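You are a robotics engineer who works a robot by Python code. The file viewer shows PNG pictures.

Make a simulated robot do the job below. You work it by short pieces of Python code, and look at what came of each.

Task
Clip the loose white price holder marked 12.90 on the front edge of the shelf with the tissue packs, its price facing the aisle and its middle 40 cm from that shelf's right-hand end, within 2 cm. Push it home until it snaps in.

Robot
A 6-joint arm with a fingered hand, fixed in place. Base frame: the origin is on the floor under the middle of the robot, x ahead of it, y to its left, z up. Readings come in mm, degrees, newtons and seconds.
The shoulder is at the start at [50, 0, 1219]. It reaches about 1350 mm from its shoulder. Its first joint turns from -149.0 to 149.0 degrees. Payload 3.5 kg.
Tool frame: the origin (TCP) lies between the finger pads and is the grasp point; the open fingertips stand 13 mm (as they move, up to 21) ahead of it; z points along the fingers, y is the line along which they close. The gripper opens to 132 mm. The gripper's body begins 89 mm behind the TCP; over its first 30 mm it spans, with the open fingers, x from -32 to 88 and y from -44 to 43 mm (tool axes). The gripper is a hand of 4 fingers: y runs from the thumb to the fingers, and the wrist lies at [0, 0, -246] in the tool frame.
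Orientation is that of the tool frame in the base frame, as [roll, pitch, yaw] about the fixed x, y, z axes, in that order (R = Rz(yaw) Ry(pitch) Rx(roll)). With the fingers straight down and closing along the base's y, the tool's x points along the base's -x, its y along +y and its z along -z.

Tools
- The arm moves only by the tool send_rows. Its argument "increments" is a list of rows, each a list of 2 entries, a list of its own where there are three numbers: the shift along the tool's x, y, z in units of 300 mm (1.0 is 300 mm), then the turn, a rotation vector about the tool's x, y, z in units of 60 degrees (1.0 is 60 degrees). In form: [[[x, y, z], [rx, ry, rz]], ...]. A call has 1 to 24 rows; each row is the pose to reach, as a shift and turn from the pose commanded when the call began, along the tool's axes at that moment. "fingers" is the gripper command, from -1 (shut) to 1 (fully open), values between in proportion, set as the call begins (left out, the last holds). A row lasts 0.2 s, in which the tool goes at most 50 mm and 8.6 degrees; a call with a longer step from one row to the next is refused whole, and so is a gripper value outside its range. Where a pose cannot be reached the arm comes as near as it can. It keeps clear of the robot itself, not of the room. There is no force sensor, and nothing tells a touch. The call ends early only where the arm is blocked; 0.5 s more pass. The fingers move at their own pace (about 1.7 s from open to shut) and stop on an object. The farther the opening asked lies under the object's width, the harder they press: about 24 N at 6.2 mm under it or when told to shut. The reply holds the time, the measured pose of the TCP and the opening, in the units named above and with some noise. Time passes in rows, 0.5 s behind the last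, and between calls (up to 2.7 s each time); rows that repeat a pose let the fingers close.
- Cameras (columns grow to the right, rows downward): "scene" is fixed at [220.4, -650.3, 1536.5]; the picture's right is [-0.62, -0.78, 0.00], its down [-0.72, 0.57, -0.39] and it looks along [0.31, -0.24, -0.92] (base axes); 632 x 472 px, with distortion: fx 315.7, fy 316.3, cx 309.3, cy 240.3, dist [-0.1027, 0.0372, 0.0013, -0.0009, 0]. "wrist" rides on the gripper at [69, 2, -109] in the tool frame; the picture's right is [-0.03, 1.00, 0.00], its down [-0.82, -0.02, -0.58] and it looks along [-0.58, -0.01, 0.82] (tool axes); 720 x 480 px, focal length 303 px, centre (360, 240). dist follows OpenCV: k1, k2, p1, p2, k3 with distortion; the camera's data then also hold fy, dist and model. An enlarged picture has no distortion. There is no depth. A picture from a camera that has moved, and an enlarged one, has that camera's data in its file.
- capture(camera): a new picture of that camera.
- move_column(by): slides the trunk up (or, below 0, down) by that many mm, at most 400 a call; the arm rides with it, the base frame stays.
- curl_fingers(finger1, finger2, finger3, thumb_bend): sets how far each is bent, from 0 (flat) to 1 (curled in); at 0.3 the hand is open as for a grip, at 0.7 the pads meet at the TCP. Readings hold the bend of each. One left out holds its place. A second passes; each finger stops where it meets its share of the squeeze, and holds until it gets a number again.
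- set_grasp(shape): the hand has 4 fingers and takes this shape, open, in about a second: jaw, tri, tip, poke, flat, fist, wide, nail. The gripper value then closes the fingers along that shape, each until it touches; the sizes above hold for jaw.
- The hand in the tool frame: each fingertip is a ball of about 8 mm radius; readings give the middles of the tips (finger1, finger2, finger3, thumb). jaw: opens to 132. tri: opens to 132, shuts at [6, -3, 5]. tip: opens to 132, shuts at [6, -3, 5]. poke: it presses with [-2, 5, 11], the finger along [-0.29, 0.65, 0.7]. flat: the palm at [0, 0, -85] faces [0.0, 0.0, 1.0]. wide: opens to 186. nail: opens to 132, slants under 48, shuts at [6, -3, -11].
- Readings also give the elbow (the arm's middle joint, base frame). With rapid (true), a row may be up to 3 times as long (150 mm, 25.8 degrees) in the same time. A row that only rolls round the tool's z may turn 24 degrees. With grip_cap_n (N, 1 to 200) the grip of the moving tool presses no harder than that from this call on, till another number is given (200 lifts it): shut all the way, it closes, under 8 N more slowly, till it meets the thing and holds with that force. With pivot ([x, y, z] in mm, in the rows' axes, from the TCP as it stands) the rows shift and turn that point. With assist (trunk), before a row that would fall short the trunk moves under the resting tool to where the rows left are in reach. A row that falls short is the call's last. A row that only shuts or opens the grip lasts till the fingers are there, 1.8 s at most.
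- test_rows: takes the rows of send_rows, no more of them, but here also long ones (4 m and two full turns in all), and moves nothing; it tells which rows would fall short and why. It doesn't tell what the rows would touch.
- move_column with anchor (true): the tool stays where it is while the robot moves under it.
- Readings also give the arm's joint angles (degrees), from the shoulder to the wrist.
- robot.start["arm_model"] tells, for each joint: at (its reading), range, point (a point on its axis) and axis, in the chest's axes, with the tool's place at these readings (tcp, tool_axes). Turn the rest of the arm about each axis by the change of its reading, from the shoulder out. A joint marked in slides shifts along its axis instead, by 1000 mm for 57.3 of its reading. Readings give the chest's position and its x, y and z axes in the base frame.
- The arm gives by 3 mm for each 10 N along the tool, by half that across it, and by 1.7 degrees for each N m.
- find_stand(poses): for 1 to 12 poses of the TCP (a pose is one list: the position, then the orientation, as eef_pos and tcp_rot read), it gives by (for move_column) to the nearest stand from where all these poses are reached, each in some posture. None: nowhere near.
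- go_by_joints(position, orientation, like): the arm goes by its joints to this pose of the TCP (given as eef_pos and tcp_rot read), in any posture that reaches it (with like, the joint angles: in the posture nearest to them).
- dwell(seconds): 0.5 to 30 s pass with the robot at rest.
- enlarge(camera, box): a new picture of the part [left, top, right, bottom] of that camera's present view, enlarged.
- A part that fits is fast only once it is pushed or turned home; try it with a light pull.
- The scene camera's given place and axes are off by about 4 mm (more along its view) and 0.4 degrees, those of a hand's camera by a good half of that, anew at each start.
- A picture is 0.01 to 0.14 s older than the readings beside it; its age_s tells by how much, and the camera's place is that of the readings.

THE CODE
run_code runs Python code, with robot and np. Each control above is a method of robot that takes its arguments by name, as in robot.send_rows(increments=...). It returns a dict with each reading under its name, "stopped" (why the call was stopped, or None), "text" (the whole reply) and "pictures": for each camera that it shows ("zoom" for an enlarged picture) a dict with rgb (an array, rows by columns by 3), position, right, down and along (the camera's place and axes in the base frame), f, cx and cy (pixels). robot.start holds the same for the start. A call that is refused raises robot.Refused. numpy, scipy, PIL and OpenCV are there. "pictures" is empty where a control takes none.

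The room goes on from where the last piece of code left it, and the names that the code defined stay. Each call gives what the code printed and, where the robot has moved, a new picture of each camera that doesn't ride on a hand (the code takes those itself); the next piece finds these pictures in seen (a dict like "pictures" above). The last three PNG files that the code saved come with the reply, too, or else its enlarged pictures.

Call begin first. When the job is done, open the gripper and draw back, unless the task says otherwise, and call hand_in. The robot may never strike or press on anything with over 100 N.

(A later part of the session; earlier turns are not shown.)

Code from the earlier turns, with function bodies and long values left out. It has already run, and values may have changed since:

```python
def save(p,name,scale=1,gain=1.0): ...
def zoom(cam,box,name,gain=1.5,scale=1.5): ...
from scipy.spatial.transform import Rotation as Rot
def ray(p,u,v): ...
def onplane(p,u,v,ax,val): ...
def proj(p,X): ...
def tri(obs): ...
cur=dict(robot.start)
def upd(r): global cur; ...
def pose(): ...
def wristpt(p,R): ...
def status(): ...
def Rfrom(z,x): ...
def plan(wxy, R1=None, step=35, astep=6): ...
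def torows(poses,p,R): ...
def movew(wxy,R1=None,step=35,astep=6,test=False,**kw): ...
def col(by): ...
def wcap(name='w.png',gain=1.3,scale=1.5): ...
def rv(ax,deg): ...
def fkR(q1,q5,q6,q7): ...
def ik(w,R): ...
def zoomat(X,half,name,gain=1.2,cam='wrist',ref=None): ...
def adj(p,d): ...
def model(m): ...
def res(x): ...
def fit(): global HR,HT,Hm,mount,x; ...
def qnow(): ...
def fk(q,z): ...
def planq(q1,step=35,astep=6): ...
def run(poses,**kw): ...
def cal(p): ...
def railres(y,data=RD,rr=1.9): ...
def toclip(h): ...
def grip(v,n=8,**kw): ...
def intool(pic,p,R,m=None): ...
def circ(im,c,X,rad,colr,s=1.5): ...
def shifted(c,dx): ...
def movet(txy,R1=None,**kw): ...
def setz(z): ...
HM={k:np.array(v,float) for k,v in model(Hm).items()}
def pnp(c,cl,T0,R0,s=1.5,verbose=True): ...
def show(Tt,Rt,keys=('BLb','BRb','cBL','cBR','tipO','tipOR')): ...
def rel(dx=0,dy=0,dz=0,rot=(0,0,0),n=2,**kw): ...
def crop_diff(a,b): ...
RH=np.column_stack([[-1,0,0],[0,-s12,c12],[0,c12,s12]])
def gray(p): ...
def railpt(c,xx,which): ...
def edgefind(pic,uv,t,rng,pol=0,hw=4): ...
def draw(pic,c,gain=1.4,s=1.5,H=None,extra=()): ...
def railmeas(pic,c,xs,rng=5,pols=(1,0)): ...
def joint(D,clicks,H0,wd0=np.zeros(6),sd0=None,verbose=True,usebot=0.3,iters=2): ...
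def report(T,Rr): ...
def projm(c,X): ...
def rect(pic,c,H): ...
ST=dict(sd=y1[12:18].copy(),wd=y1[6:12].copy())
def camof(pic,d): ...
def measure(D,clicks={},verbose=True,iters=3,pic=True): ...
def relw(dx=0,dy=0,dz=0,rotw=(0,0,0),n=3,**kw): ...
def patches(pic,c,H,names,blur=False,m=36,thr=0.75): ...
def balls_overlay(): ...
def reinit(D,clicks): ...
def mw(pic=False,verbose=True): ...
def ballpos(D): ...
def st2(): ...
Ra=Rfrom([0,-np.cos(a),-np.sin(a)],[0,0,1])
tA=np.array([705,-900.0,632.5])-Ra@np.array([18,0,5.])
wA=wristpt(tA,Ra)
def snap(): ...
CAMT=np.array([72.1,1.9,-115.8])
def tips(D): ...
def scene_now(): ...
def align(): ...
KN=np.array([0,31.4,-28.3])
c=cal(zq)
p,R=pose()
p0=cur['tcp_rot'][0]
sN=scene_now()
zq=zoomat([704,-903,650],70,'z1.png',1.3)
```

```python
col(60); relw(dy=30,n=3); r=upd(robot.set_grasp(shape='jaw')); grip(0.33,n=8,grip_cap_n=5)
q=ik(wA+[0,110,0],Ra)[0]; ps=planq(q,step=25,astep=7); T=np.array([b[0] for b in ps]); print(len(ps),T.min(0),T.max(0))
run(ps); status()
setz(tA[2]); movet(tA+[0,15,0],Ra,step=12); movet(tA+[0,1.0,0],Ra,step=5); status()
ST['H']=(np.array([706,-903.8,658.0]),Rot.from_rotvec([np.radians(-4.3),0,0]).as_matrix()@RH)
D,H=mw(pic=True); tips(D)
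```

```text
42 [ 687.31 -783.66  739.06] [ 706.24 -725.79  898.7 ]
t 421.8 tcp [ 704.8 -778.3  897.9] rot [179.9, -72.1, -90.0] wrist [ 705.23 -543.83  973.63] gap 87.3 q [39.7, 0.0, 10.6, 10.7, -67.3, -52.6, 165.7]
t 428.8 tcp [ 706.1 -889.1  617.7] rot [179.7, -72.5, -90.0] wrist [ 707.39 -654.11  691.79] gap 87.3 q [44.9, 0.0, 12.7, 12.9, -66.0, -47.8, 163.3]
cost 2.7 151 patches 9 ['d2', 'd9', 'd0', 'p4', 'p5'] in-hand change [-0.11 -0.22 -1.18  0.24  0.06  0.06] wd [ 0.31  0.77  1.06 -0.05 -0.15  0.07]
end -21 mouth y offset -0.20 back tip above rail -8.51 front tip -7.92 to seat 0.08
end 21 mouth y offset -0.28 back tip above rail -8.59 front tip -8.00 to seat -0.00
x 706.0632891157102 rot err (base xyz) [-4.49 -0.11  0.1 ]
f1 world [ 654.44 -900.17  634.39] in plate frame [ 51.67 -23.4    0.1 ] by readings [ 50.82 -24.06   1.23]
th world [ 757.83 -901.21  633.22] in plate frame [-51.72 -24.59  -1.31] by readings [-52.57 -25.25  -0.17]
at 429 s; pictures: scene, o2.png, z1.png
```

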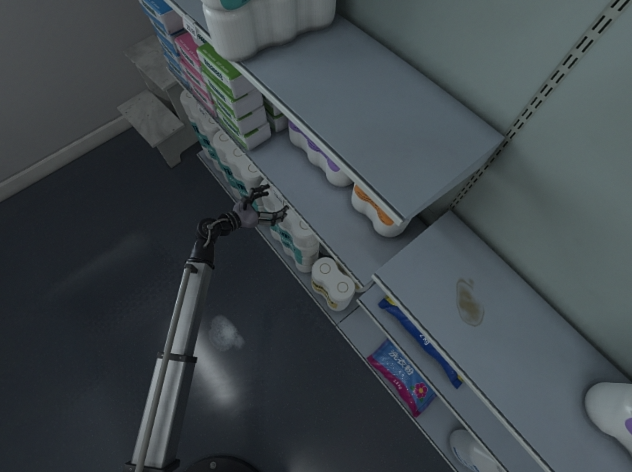

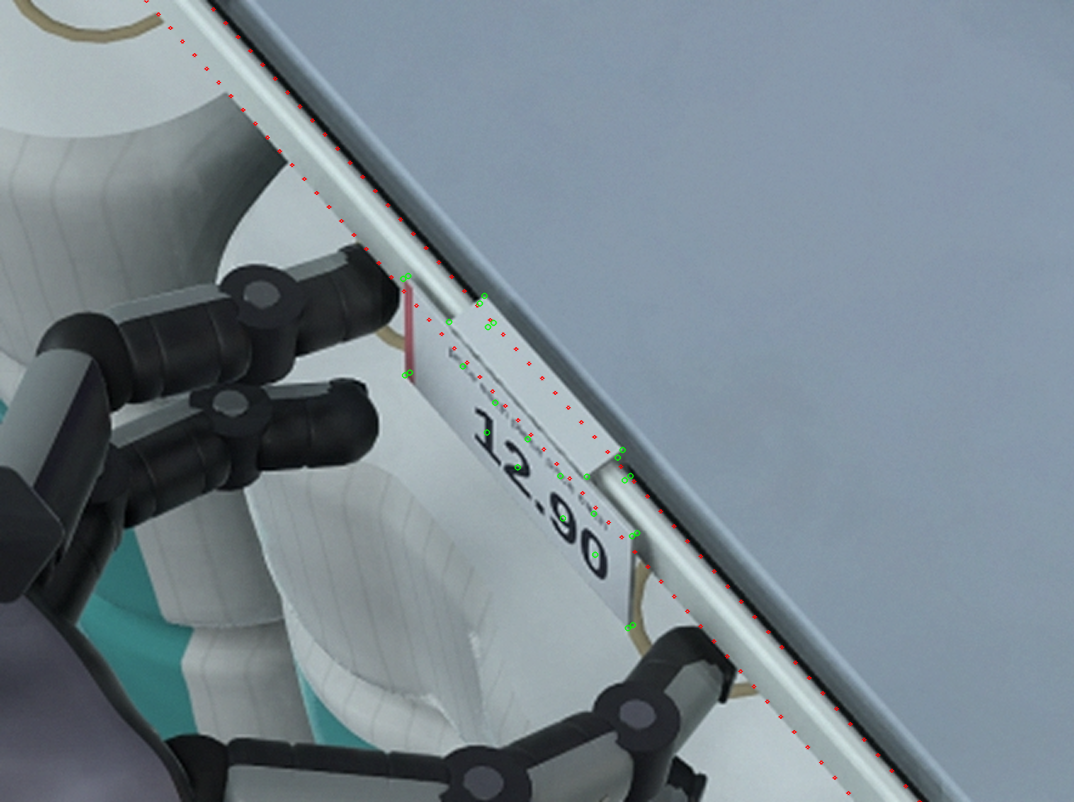

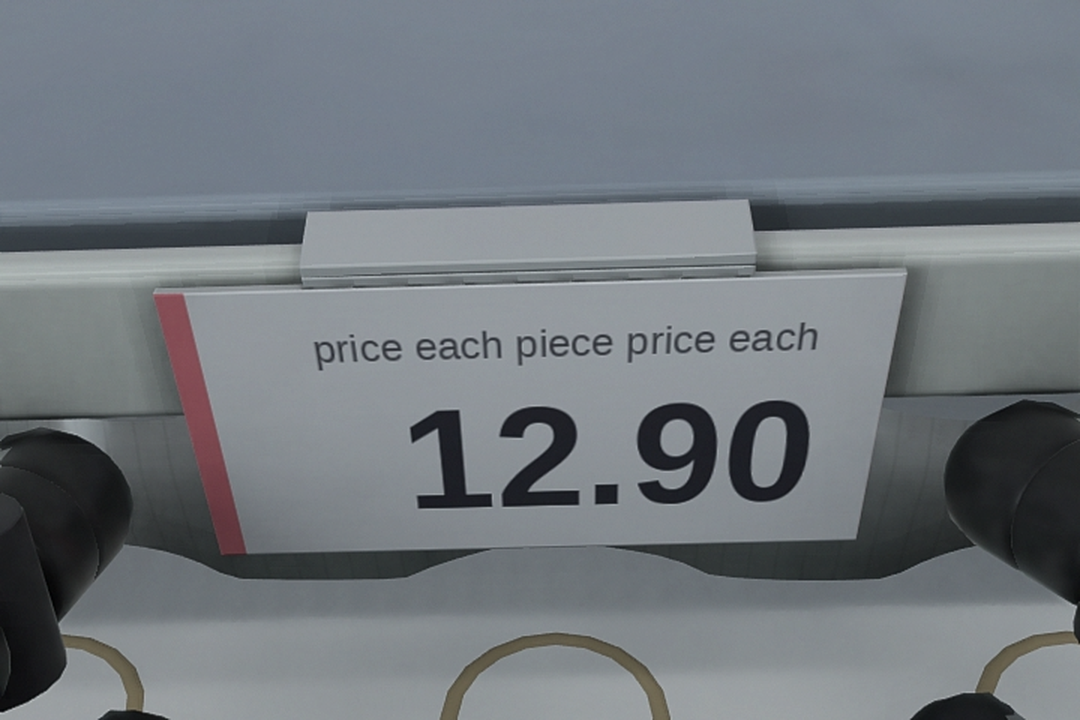

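```python
col(-2)
grip(-1,n=14,grip_cap_n=5); st2()
D,H=mw(); tips(D); save(D['wh'],'z2.png',1.5,1.3)
col(3); upd(robot.dwell(seconds=0.7)); st2()
D,H=mw(pic=True); tips(D)
```

```text
tcp [ 707.2 -890.1  616.8] rot [179.7, -72.4, -89.8] chest z 690.0 tcp-chest -73.2 q [-65.9, -47.7, 163.1] gap 42.8 [[18.4, 37.8, 4.9], [-17.4, 5.2, 5.9], [-18.0, -6.2, 5.0], [17.9, -42.5, 5.3]]
cost 2.7 150 patches 9 ['d2', 'd9', 'd0', 'p4', 'p5'] in-hand change [-1.67  0.8  -1.15 -8.51 -0.08  0.27] wd [ 0.3  -1.55  0.91  0.03 -0.1   0.03]
end -21 mouth y offset 0.41 back tip above rail -8.94 front tip -7.52 to seat 0.06
end 21 mouth y offset 0.32 back tip above rail -8.89 front tip -7.47 to seat 0.12
x 707.5759810648844 rot err (base xyz) [3.99 0.08 0.12]
f1 world [ 668.02 -900.88  632.3 ] in plate frame [ 39.51 -25.96  -4.39] by readings [ 38.13 -25.53  -3.65]
th world [ 748.32 -901.23  631.58] in plate frame [-40.78 -26.42  -5.06] by readings [-42.17 -25.99  -4.32]
tcp [ 705.1 -891.4  618.2] rot [179.7, -72.5, -89.8] chest z 692.3 tcp-chest -74.1 q [-66.1, -47.7, 163.3] gap 42.0 [[18.4, 37.8, 4.9], [-17.4, 5.2, 5.9], [-18.0, -6.2, 5.0], [18.3, -41.5, 5.2]]
cost 2.5 150 patches 9 ['d2', 'd9', 'd0', 'p4', 'p5'] in-hand change [ 1.31  1.37 -0.52 -0.61 -0.18  0.74] wd [ 0.08 -1.64  0.21  0.04 -0.13  0.05]
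end -21 mouth y offset 0.45 back tip above rail -8.78 front tip -7.31 to seat 0.24
end 21 mouth y offset 0.31 back tip above rail -8.26 front tip -6.79 to seat 0.76
x 706.3948390865933 rot err (base xyz) [4.56 0.71 0.17]
f1 world [ 666.74 -901.05  634.28] in plate frame [ 39.34 -24.87  -4.4 ] by readings [ 38.77 -24.66  -4.86]
th world [ 746.04 -901.43  633.97] in plate frame [-39.95 -24.05  -4.83] by readings [-40.52 -23.84  -5.29]
at 435 s; pictures: scene, z2.png, o2.png, z1.png
```

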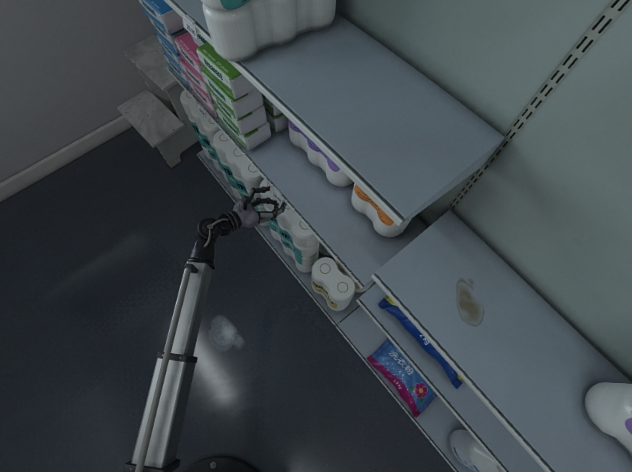

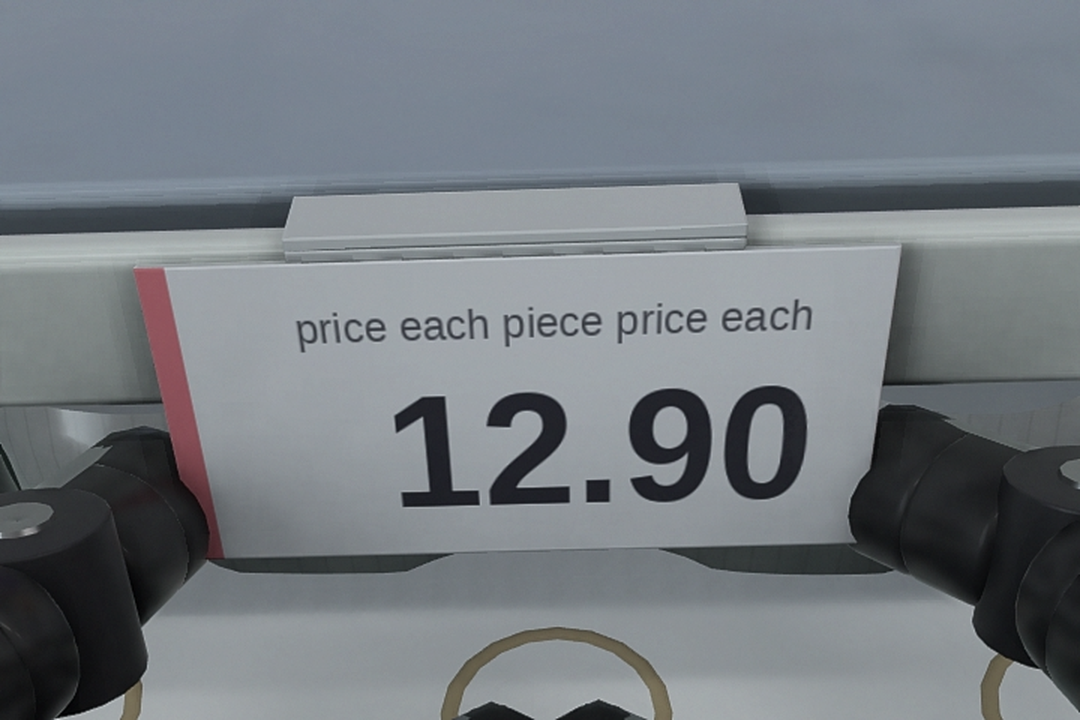

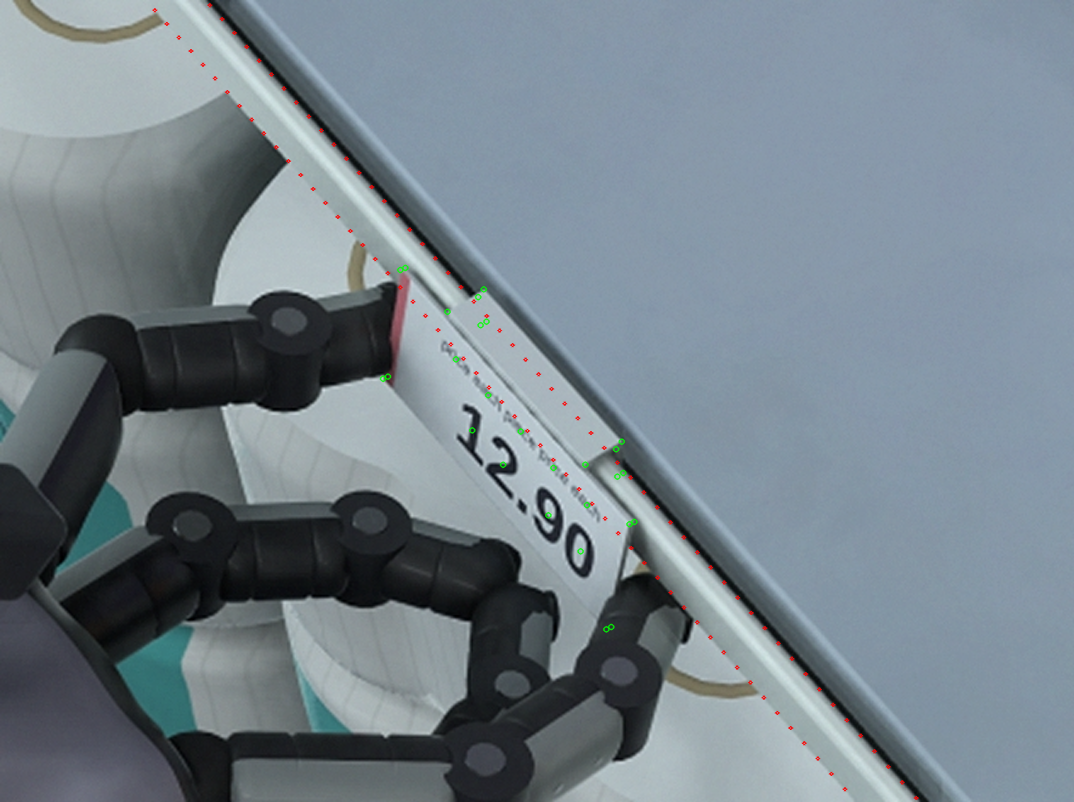

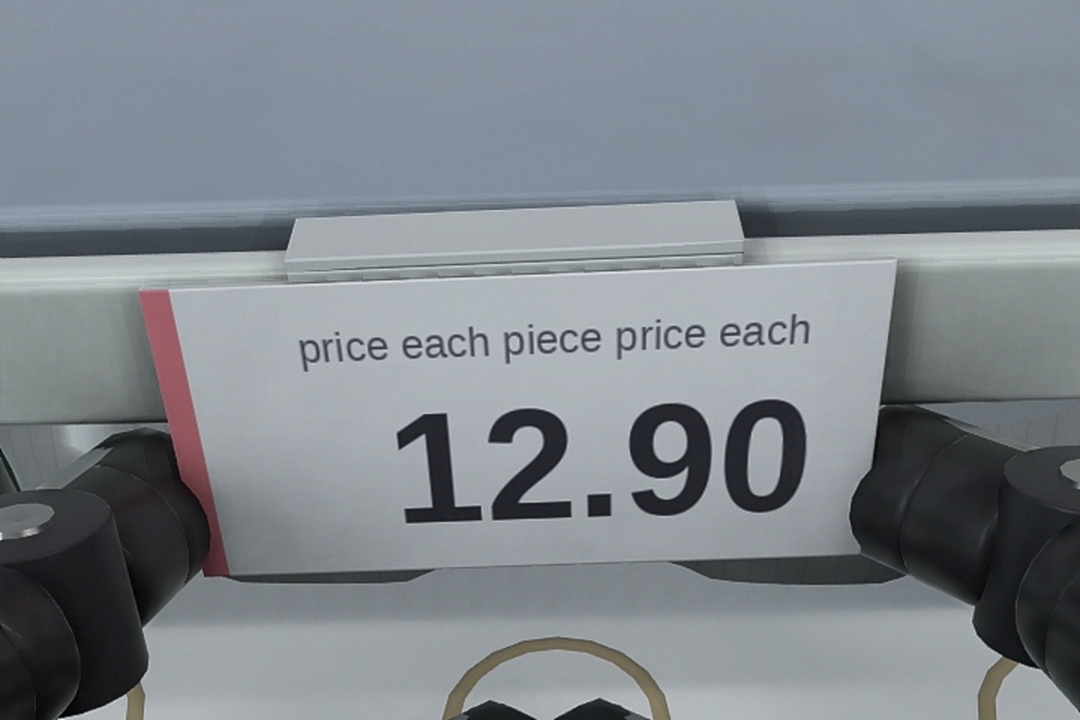

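```python
col(-3); grip(0.33,n=10); relw(dy=1.6)
ST['H']=(np.array([706.5,-903.8,658.0]),Rot.from_rotvec([np.radians(-3),0,0]).as_matrix()@RH)
D,H=mw(); tips(D)
grip(-1,n=14,grip_cap_n=5); st2()
D,H=mw(); tips(D); save(D['wh'],'z2.png',1.5,1.3)
col(3); upd(robot.dwell(seconds=0.7)); st2()
D,H=mw(pic=True); tips(D)
```

```text
cost 2.8 151 patches 9 ['d2', 'd9', 'd0', 'p4', 'p5'] in-hand change [-1.23  1.45 -0.29  1.34  0.11 -0.02] wd [ 0.39 -0.78  0.19 -0.   -0.14  0.  ]
end -21 mouth y offset -0.14 back tip above rail -8.49 front tip -7.88 to seat 0.11
end 21 mouth y offset -0.28 back tip above rail -8.60 front tip -7.99 to seat -0.00
x 707.6294360784253 rot err (base xyz) [-4.34 -0.16  0.18]
f1 world [ 654.44 -899.55  631.73] in plate frame [ 53.24 -26.11   0.35] by readings [ 53.47 -26.21   1.28]
th world [ 758.74 -898.79  631.64] in plate frame [-51.06 -26.52   0.73] by readings [-50.83 -26.62   1.66]
tcp [ 706.5 -887.7  616.1] rot [179.7, -72.4, -90.0] chest z 690.8 tcp-chest -74.7 q [-66.0, -47.9, 163.3] gap 43.2 [[17.7, 39.5, 4.4], [-18.7, 5.9, 5.1], [-18.3, -6.1, 4.9], [18.3, -41.5, 5.1]]
cost 2.8 150 patches 9 ['d2', 'd9', 'd0', 'p4', 'p5'] in-hand change [-1.07  0.74 -0.26 -1.32 -0.17  0.12] wd [ 0.35 -0.77  0.21 -0.   -0.11  0.02]
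end -21 mouth y offset -0.01 back tip above rail -8.62 front tip -7.88 to seat 0.06
end 21 mouth y offset -0.07 back tip above rail -8.69 front tip -7.96 to seat -0.02
x 708.5450342702409 rot err (base xyz) [-3.02 -0.11  0.09]
f1 world [ 666.94 -897.99  631.76] in plate frame [ 41.65 -26.44   1.17] by readings [ 41.61 -26.64   2.09]
th world [ 747.93 -899.25  631.99] in plate frame [-39.35 -26.14  -0.18] by readings [-39.39 -26.34   0.74]
tcp [ 705.9 -887.3  619.2] rot [179.8, -72.6, -89.8] chest z 693.8 tcp-chest -74.6 q [-66.2, -47.9, 163.4] gap 43.0 [[17.7, 39.5, 4.4], [-18.7, 5.9, 5.1], [-18.3, -6.1, 4.9], [18.3, -41.5, 5.1]]
cost 2.4 151 patches 9 ['d2', 'd9', 'd0', 'p4', 'p5'] in-hand change [ 0.4  -1.01 -2.31  0.25  0.01  0.15] wd [ 0.3  -0.53  0.03  0.   -0.1   0.1 ]
end -21 mouth y offset 0.12 back tip above rail -5.83 front tip -5.12 to seat 2.82
end 21 mouth y offset 0.04 back tip above rail -5.91 front tip -5.20 to seat 2.75
x 707.9092703802359 rot err (base xyz) [-3.28 -0.11  0.11]
f1 world [ 666.95 -898.18  634.47] in plate frame [ 41.   -26.43   0.96] by readings [ 41.53 -26.29   2.38]
th world [ 747.95 -899.02  634.75] in plate frame [-40.   -26.14  -0.01] by readings [-39.47 -26.01   1.41]
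at 445 s; pictures: scene, z2.png, o2.png, z1.png
```

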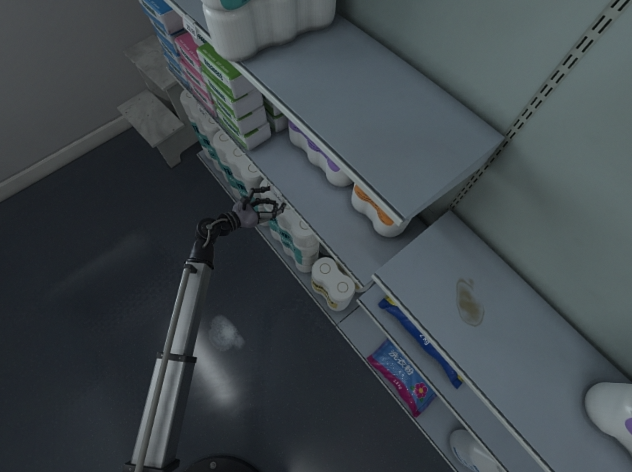

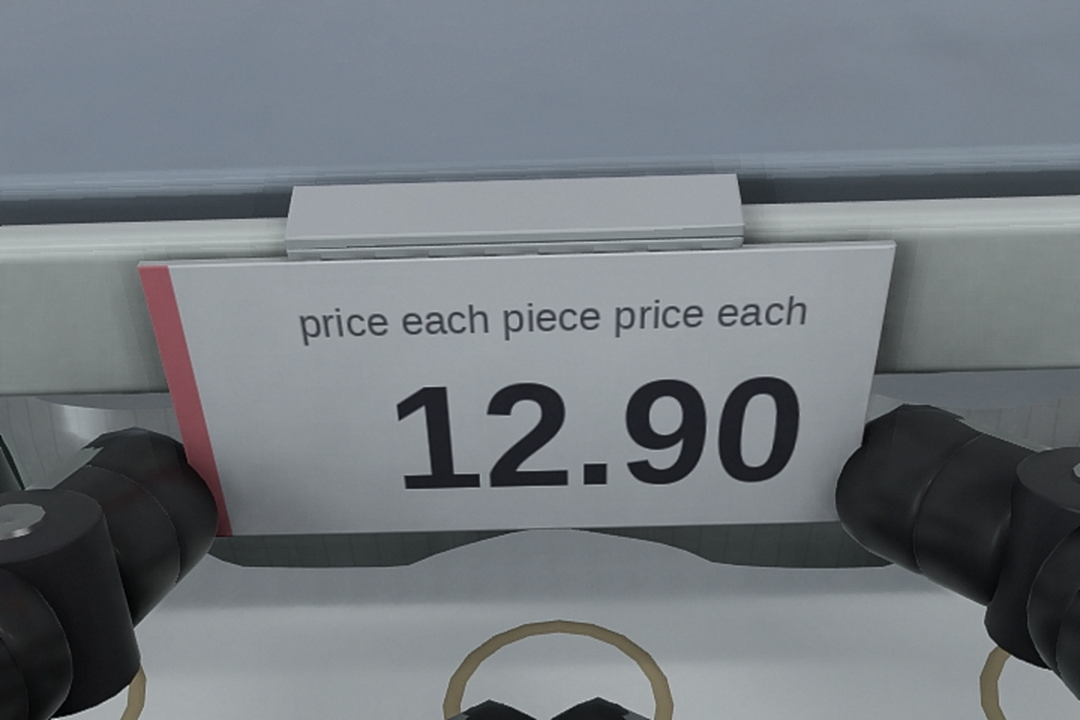

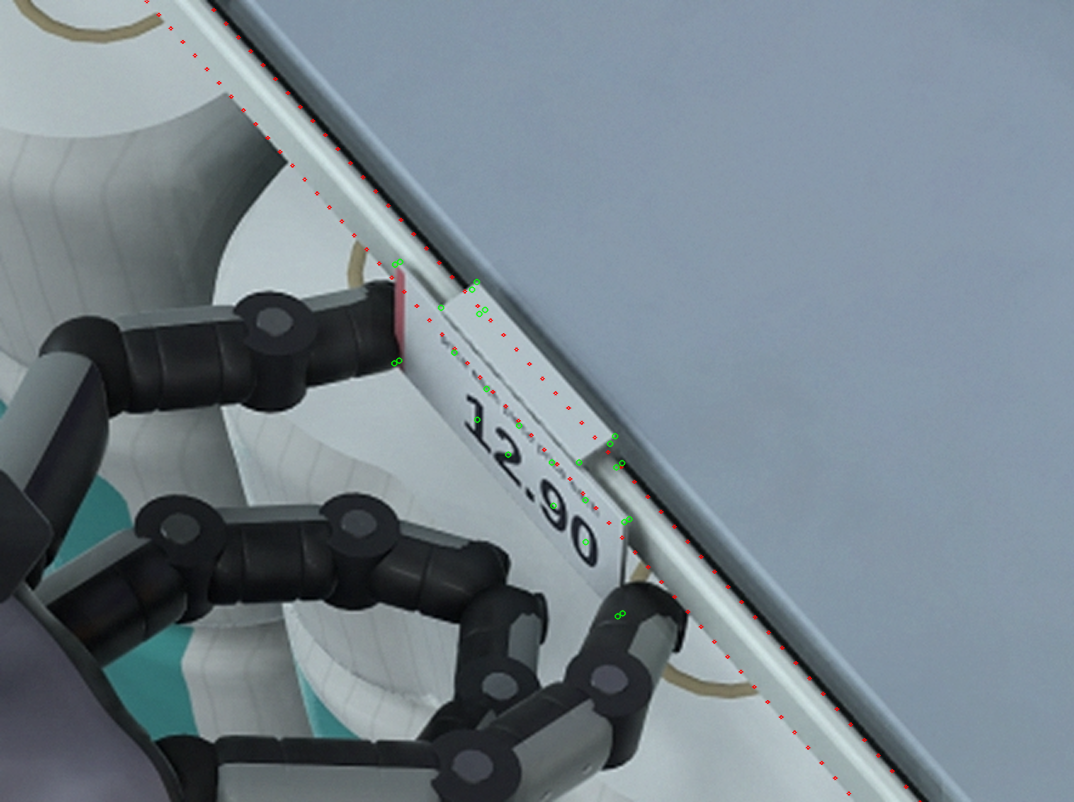

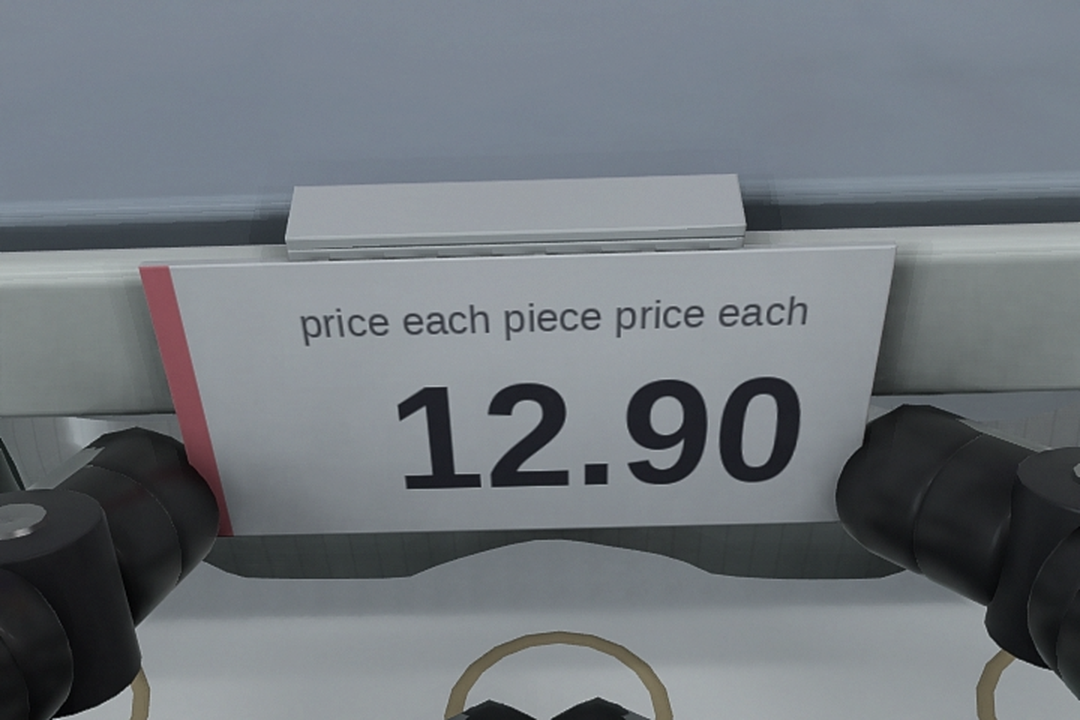

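```python
relw(dx=-4.5); col(-3); grip(0.33,n=10)
ST['H']=(np.array([704,-903.8,658.0]),Rot.from_rotvec([np.radians(-4),0,0]).as_matrix()@RH)
D,H=mw()
relw(dy=30,n=4); grip(-1,n=10,grip_cap_n=200)
tF=np.array([H[0][0],-891.6,653.0])-Ra@np.array([18,0,5.]); print(tF)
setz(tF[2]); movet(tF+[0,6,0],Ra,step=6); st2(); print(cur['elbow'])
zq=zoom('wrist',[225,55,495,235],'z1.png',1.4)
sN=scene_now(); save(sN,'z3.png',1.7,1.7)
```

```text
cost 2.7 150 patches 9 ['d2', 'd9', 'd0', 'p4', 'p5'] in-hand change [ 1.26  0.64  0.68  0.49 -0.   -0.11] wd [ 0.33 -0.04 -0.79 -0.01 -0.07 -0.1 ]
end -21 mouth y offset -0.20 back tip above rail -8.51 front tip -7.92 to seat 0.08
end 21 mouth y offset -0.28 back tip above rail -8.59 front tip -7.99 to seat 0.00
x 702.6453144369655 rot err (base xyz) [-4.48 -0.11  0.1 ]
[ 702.65 -881.28  637.43]
tcp [ 703.4 -875.2  634.7] rot [179.5, -71.8, -89.6] chest z 711.5 tcp-chest -76.8 q [-65.3, -48.5, 162.9] gap 0.2 [[17.9, 5.8, 5.3], [-17.8, 4.2, 4.8], [-17.5, -5.8, 3.9], [18.9, -3.8, 5.5]]
[630.1, -572.5, 712.1]
at 458 s; pictures: scene, z1.png, z3.png
```

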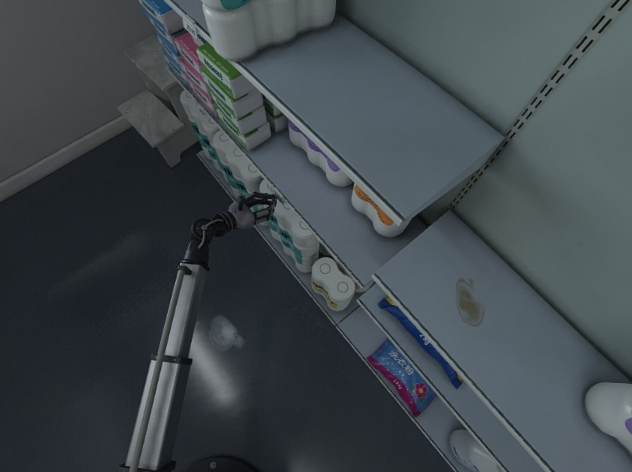

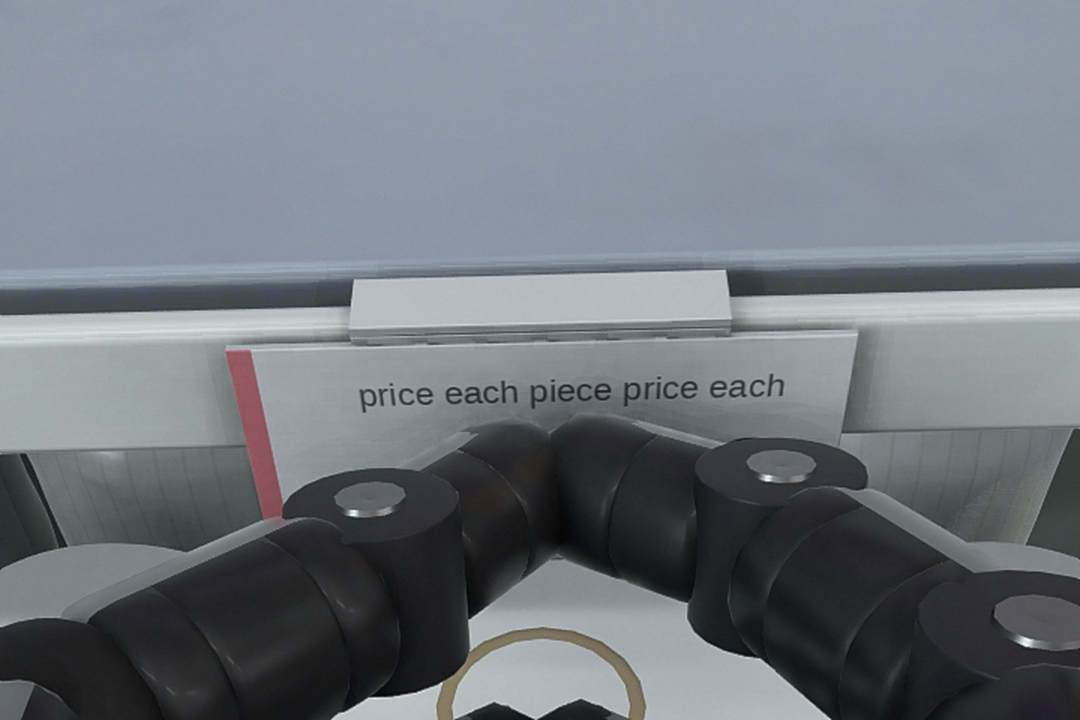

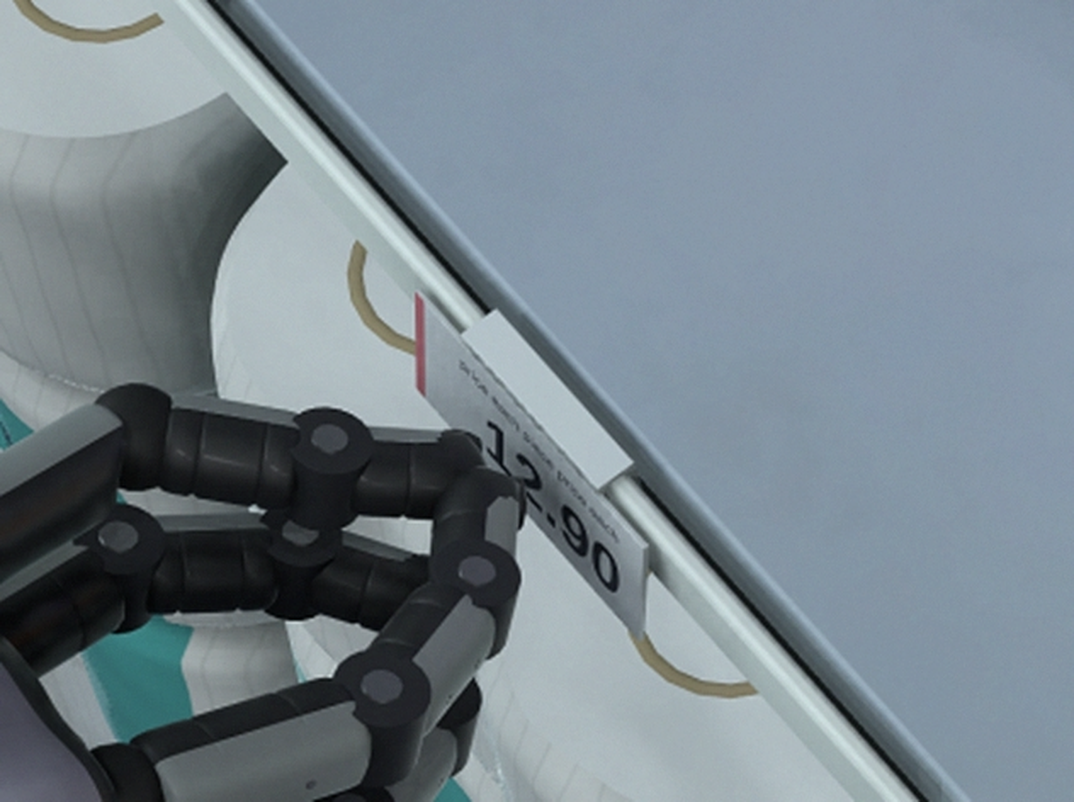

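```python
st2()
print(tF, Ra)
```

```text
tcp [ 703.4 -875.2  634.7] rot [179.5, -71.8, -89.6] chest z 711.5 tcp-chest -76.8 q [-65.3, -48.5, 162.9] gap 0.2 [[17.9, 5.8, 5.3], [-17.8, 4.2, 4.8], [-17.5, -5.8, 3.9], [18.9, -3.8, 5.5]]
[ 702.65 -881.28  637.43] [[ 0.   -1.    0.  ]
 [-0.31 -0.   -0.95]
 [ 0.95  0.   -0.31]]
at 458 s; pictures: none, as the robot has not moved
```

```python
p=wcap('w.png')
zoomat([703,-903,650],110,'z1.png')
s=scene_now(); save(s,'s.png',1,1.2)
print(cur['text'])
```

```text
t: 458.1
eef_pos: [703.4, -875.2, 634.7]
tcp_rot: [179.5, -71.8, -89.6]
finger_gap: 0.2
shape: jaw
bend: [0.71, 0.72, 0.71, 0.7]
fingertips: [[17.9, 5.8, 5.3], [-17.8, 4.2, 4.8], [-17.5, -5.8, 3.9], [18.9, -3.8, 5.5]]
joint angles: [44.4, 0.0, 12.4, 12.6, -65.3, -48.5, 162.9]
elbow: [630.1, -572.5, 712.1]
joints allow a turn about the tool's z of: [10.0, -330.0]
trunk travel left (down, up): [-376.0, 594.0]
chest position: [0.1, 0.6, 711.5]
chest axes: [[1.0, 0.0, 0.0], [0.0, 1.0, 0.0], [0.0, 0.0, 1.0]]
at 458 s; pictures: w.png, z1.png, s.png
```

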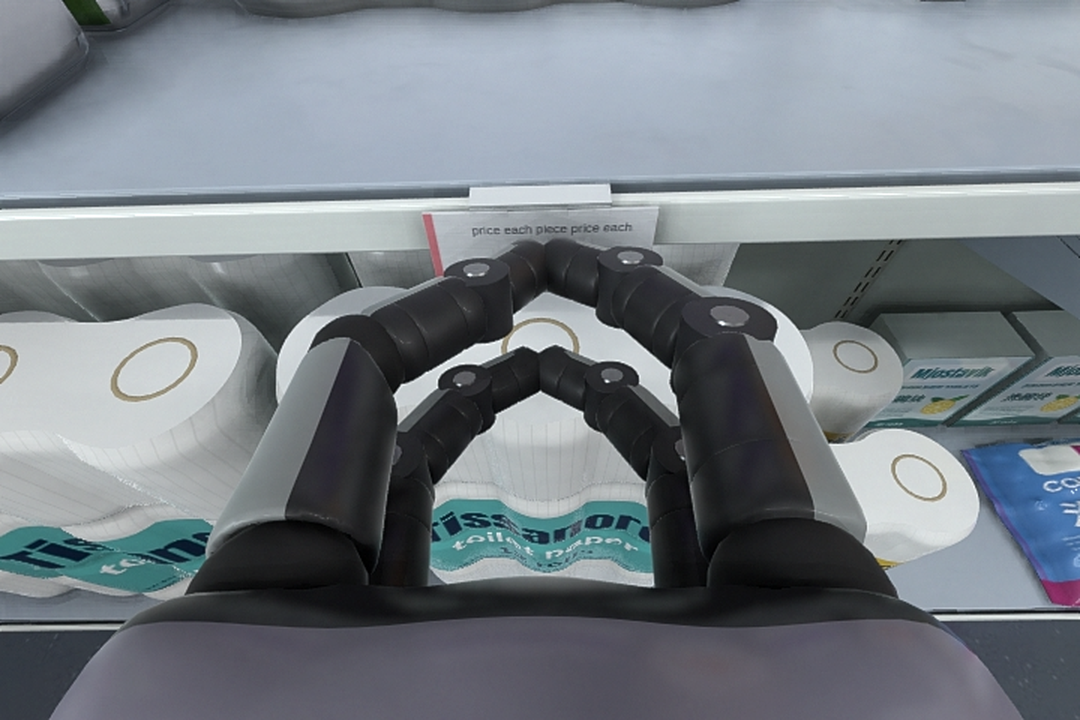

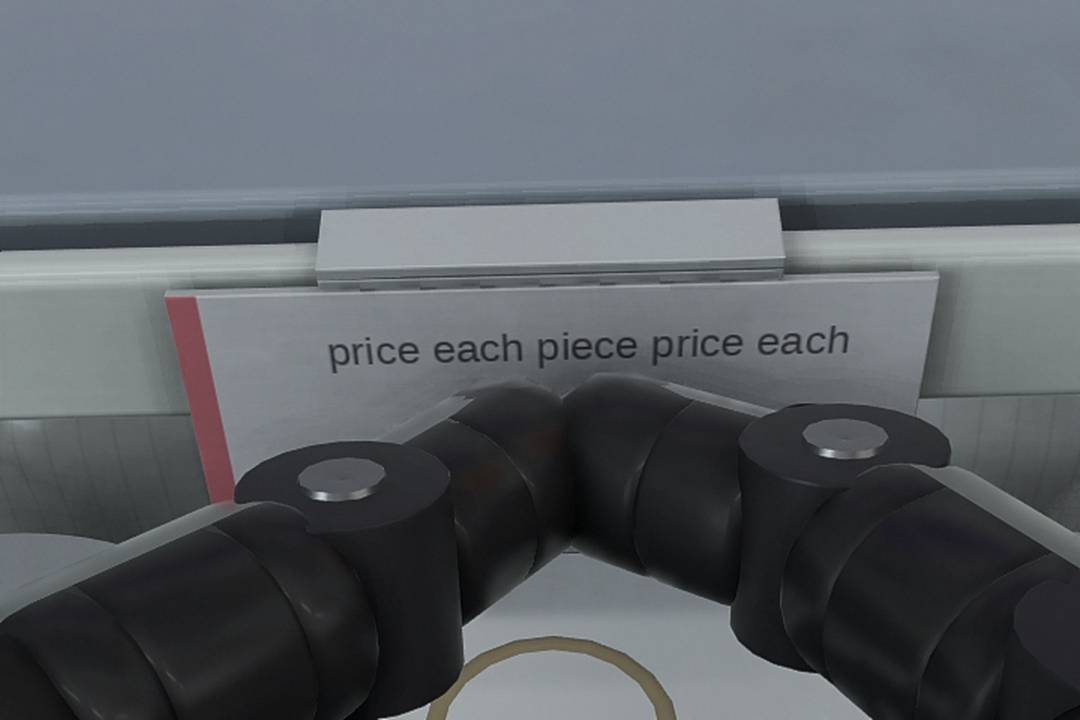

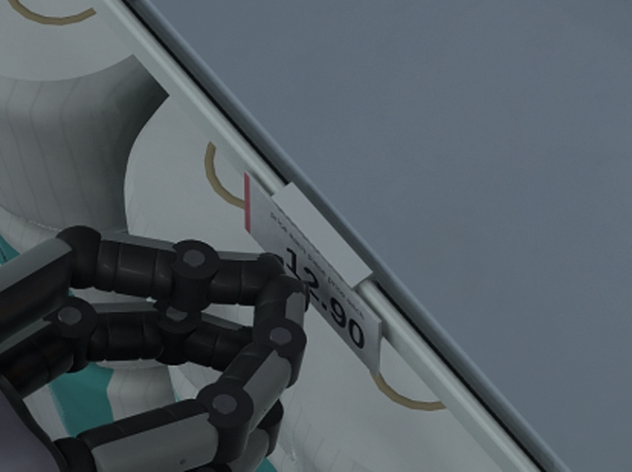

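```python
from PIL import Image
def strip(ims,name,gain=1.4,cols=3,sc=0.75):
    ims=[np.clip(i['rgb'].astype(float)*gain,0,255).astype(np.uint8) if isinstance(i,dict) else i for i in ims]
    h,w=ims[0].shape[:2]; rows=(len(ims)+cols-1)//cols
    M=np.zeros((rows*h,cols*w,3),np.uint8)
    for k,i in enumerate(ims): M[(k//cols)*h:(k//cols)*h+i.shape[0],(k%cols)*w:(k%cols)*w+i.shape[1]]=i[:h,:w]
    Image.fromarray(M).resize((int(M.shape[1]*sc),int(M.shape[0]*sc)),Image.LANCZOS).save(name)
col(2.5); st2()
L=[scene_now()]; W=[robot.enlarge(camera='wrist',box=[270,90,450,210])['pictures']['zoom']]
for k in range(3):
    relw(dy=-2.5); st2(); L.append(scene_now()); W.append(robot.enlarge(camera='wrist',box=[270,90,450,210])['pictures']['zoom'])
strip(L,'s.png',cols=2); strip(W,'w.png',cols=2)
print(HM)
```

```text
tcp [ 702.  -875.1  636.7] rot [179.5, -71.8, -89.6] chest z 714.0 tcp-chest -77.3 q [-65.3, -48.5, 162.9] gap 0.2 [[17.9, 5.8, 5.3], [-17.8, 4.2, 4.8], [-17.5, -5.8, 3.9], [18.9, -3.8, 5.5]]
tcp [ 703.2 -876.8  636.4] rot [179.5, -71.8, -89.6] chest z 713.8 tcp-chest -77.4 q [-65.3, -48.4, 162.8] gap 0.2 [[17.9, 5.8, 5.3], [-17.8, 4.2, 4.8], [-17.5, -5.8, 3.9], [18.9, -3.8, 5.5]]
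tcp [ 704.  -880.   636.8] rot [179.5, -71.8, -89.6] chest z 713.8 tcp-chest -77.0 q [-65.3, -48.3, 162.8] gap 0.2 [[17.9, 5.8, 5.3], [-17.8, 4.2, 4.8], [-17.5, -5.8, 3.9], [18.9, -3.8, 5.5]]
tcp [ 704.1 -881.7  637. ] rot [179.5, -71.9, -89.7] chest z 713.8 tcp-chest -76.8 q [-65.3, -48.3, 162.8] gap 0.2 [[17.9, 5.8, 5.3], [-17.8, 4.2, 4.8], [-17.5, -5.8, 3.9], [18.9, -3.8, 5.5]]
{'TL': array([-35.01,   0.  ,   0.  ]), 'TR': array([35.01,  0.  ,  0.  ]), 'BL': array([-35.01, -29.87,   0.  ]), 'BR': array([ 35.01, -29.87,   0.  ]), 'TLb': array([-35.01,   0.  ,  -1.13]), 'BLb': array([-35.01, -29.87,  -1.13]), 'cBL': array([-21.04,   3.85,  -8.23]), 'cBR': array([21.04,  3.85, -8.23]), 'cFL': array([-21.04,   2.08,  -0.2 ]), 'cFR': array([21.04,  2.08, -0.2 ]), 'tipO': array([-21.04,  -6.  , -10.33]), 'tipI': array([-21.04,  -6.29,  -9.03]), 'inB': array([-21.04,   2.35,  -7.18]), 'TRb': array([35.01,  0.  , -1.13]), 'BRb': array([ 35.01, -29.87,  -1.13]), 'tipOR': array([ 21.04,  -6.  , -10.33]), 'tipIR': array([21.04, -6.29, -9.03]), 'inBR': array([21.04,  2.35, -7.18]), 'p1': array([-16.5,  -6.3,   0. ]), 'p2': array([-6.5, -6.3,  0. ]), 'p3': array([ 3.5, -6.3,  0. ]), 'p4': array([13.5, -6.3,  0. ]), 'p5': array([23.7, -6.3,  0. ]), 'd1': array([ -9. , -18.5,   0. ]), 'd2': array([  0.6, -18.5,   0. ]), 'd9': array([ 14.6, -18.5,   0. ]), 'd0': array([ 24.5, -18.5,   0. ])}
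at 461 s; pictures: scene, s.png, w.png
```

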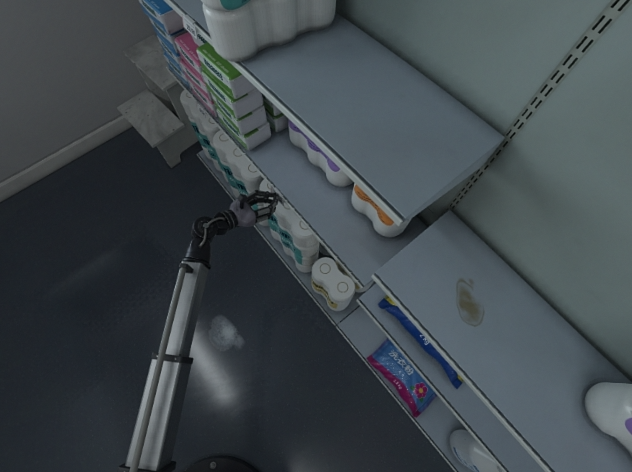

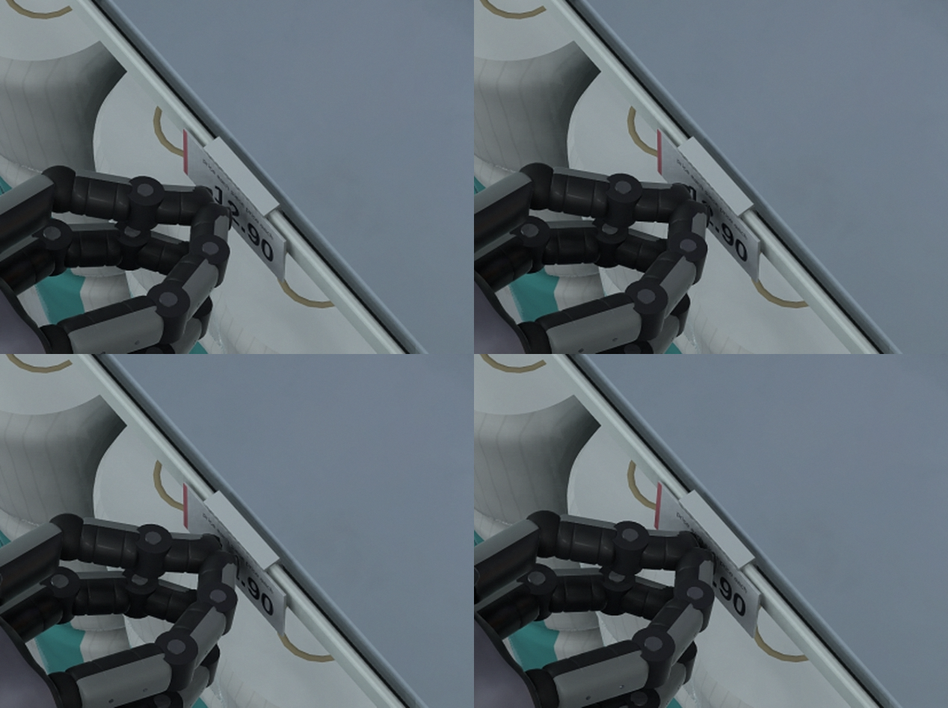

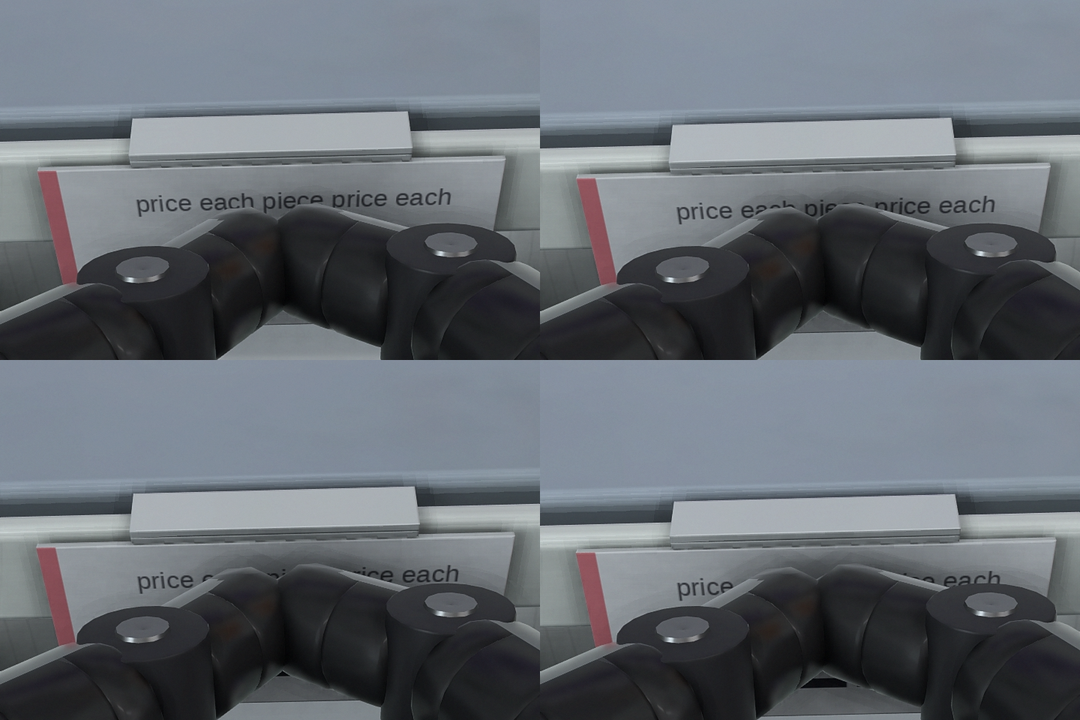

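```python
col(2.0); st2()
wz=lambda: robot.enlarge(camera='wrist',box=[270,90,450,210])['pictures']['zoom']
L=[scene_now()]; W=[wz()]
for k in range(3):
    r=relw(dy=-2.7); st2(); print(cur['stopped']); L.append(scene_now()); W.append(wz())
    if cur['stopped']: break
strip(L,'s.png',cols=2); strip(W,'w.png',cols=2)
```

```text
tcp [ 705.  -881.7  639.5] rot [179.5, -71.9, -89.6] chest z 716.1 tcp-chest -76.6 q [-65.3, -48.3, 162.8] gap 0.2 [[17.9, 5.8, 5.3], [-17.8, 4.2, 4.8], [-17.5, -5.8, 3.9], [18.9, -3.8, 5.5]]
tcp [ 704.8 -882.1  639.4] rot [179.4, -71.9, -89.6] chest z 715.8 tcp-chest -76.4 q [-65.3, -48.3, 162.8] gap 0.2 [[17.9, 5.8, 5.3], [-17.8, 4.2, 4.8], [-17.5, -5.8, 3.9], [18.9, -3.8, 5.5]]
None
tcp [ 703.4 -881.6  639.5] rot [179.7, -72.0, -89.9] chest z 715.8 tcp-chest -76.3 q [-65.3, -48.2, 162.9] gap 0.2 [[17.9, 5.8, 5.3], [-17.8, 4.2, 4.8], [-17.5, -5.8, 3.9], [18.9, -3.8, 5.5]]
None
tcp [ 703.6 -883.   641.1] rot [179.6, -72.1, -89.6] chest z 715.8 tcp-chest -74.7 q [-65.6, -48.0, 163.0] gap 0.2 [[17.9, 5.8, 5.3], [-17.8, 4.2, 4.8], [-17.5, -5.8, 3.9], [18.9, -3.8, 5.5]]
None
at 464 s; pictures: scene, s.png, w.png
```

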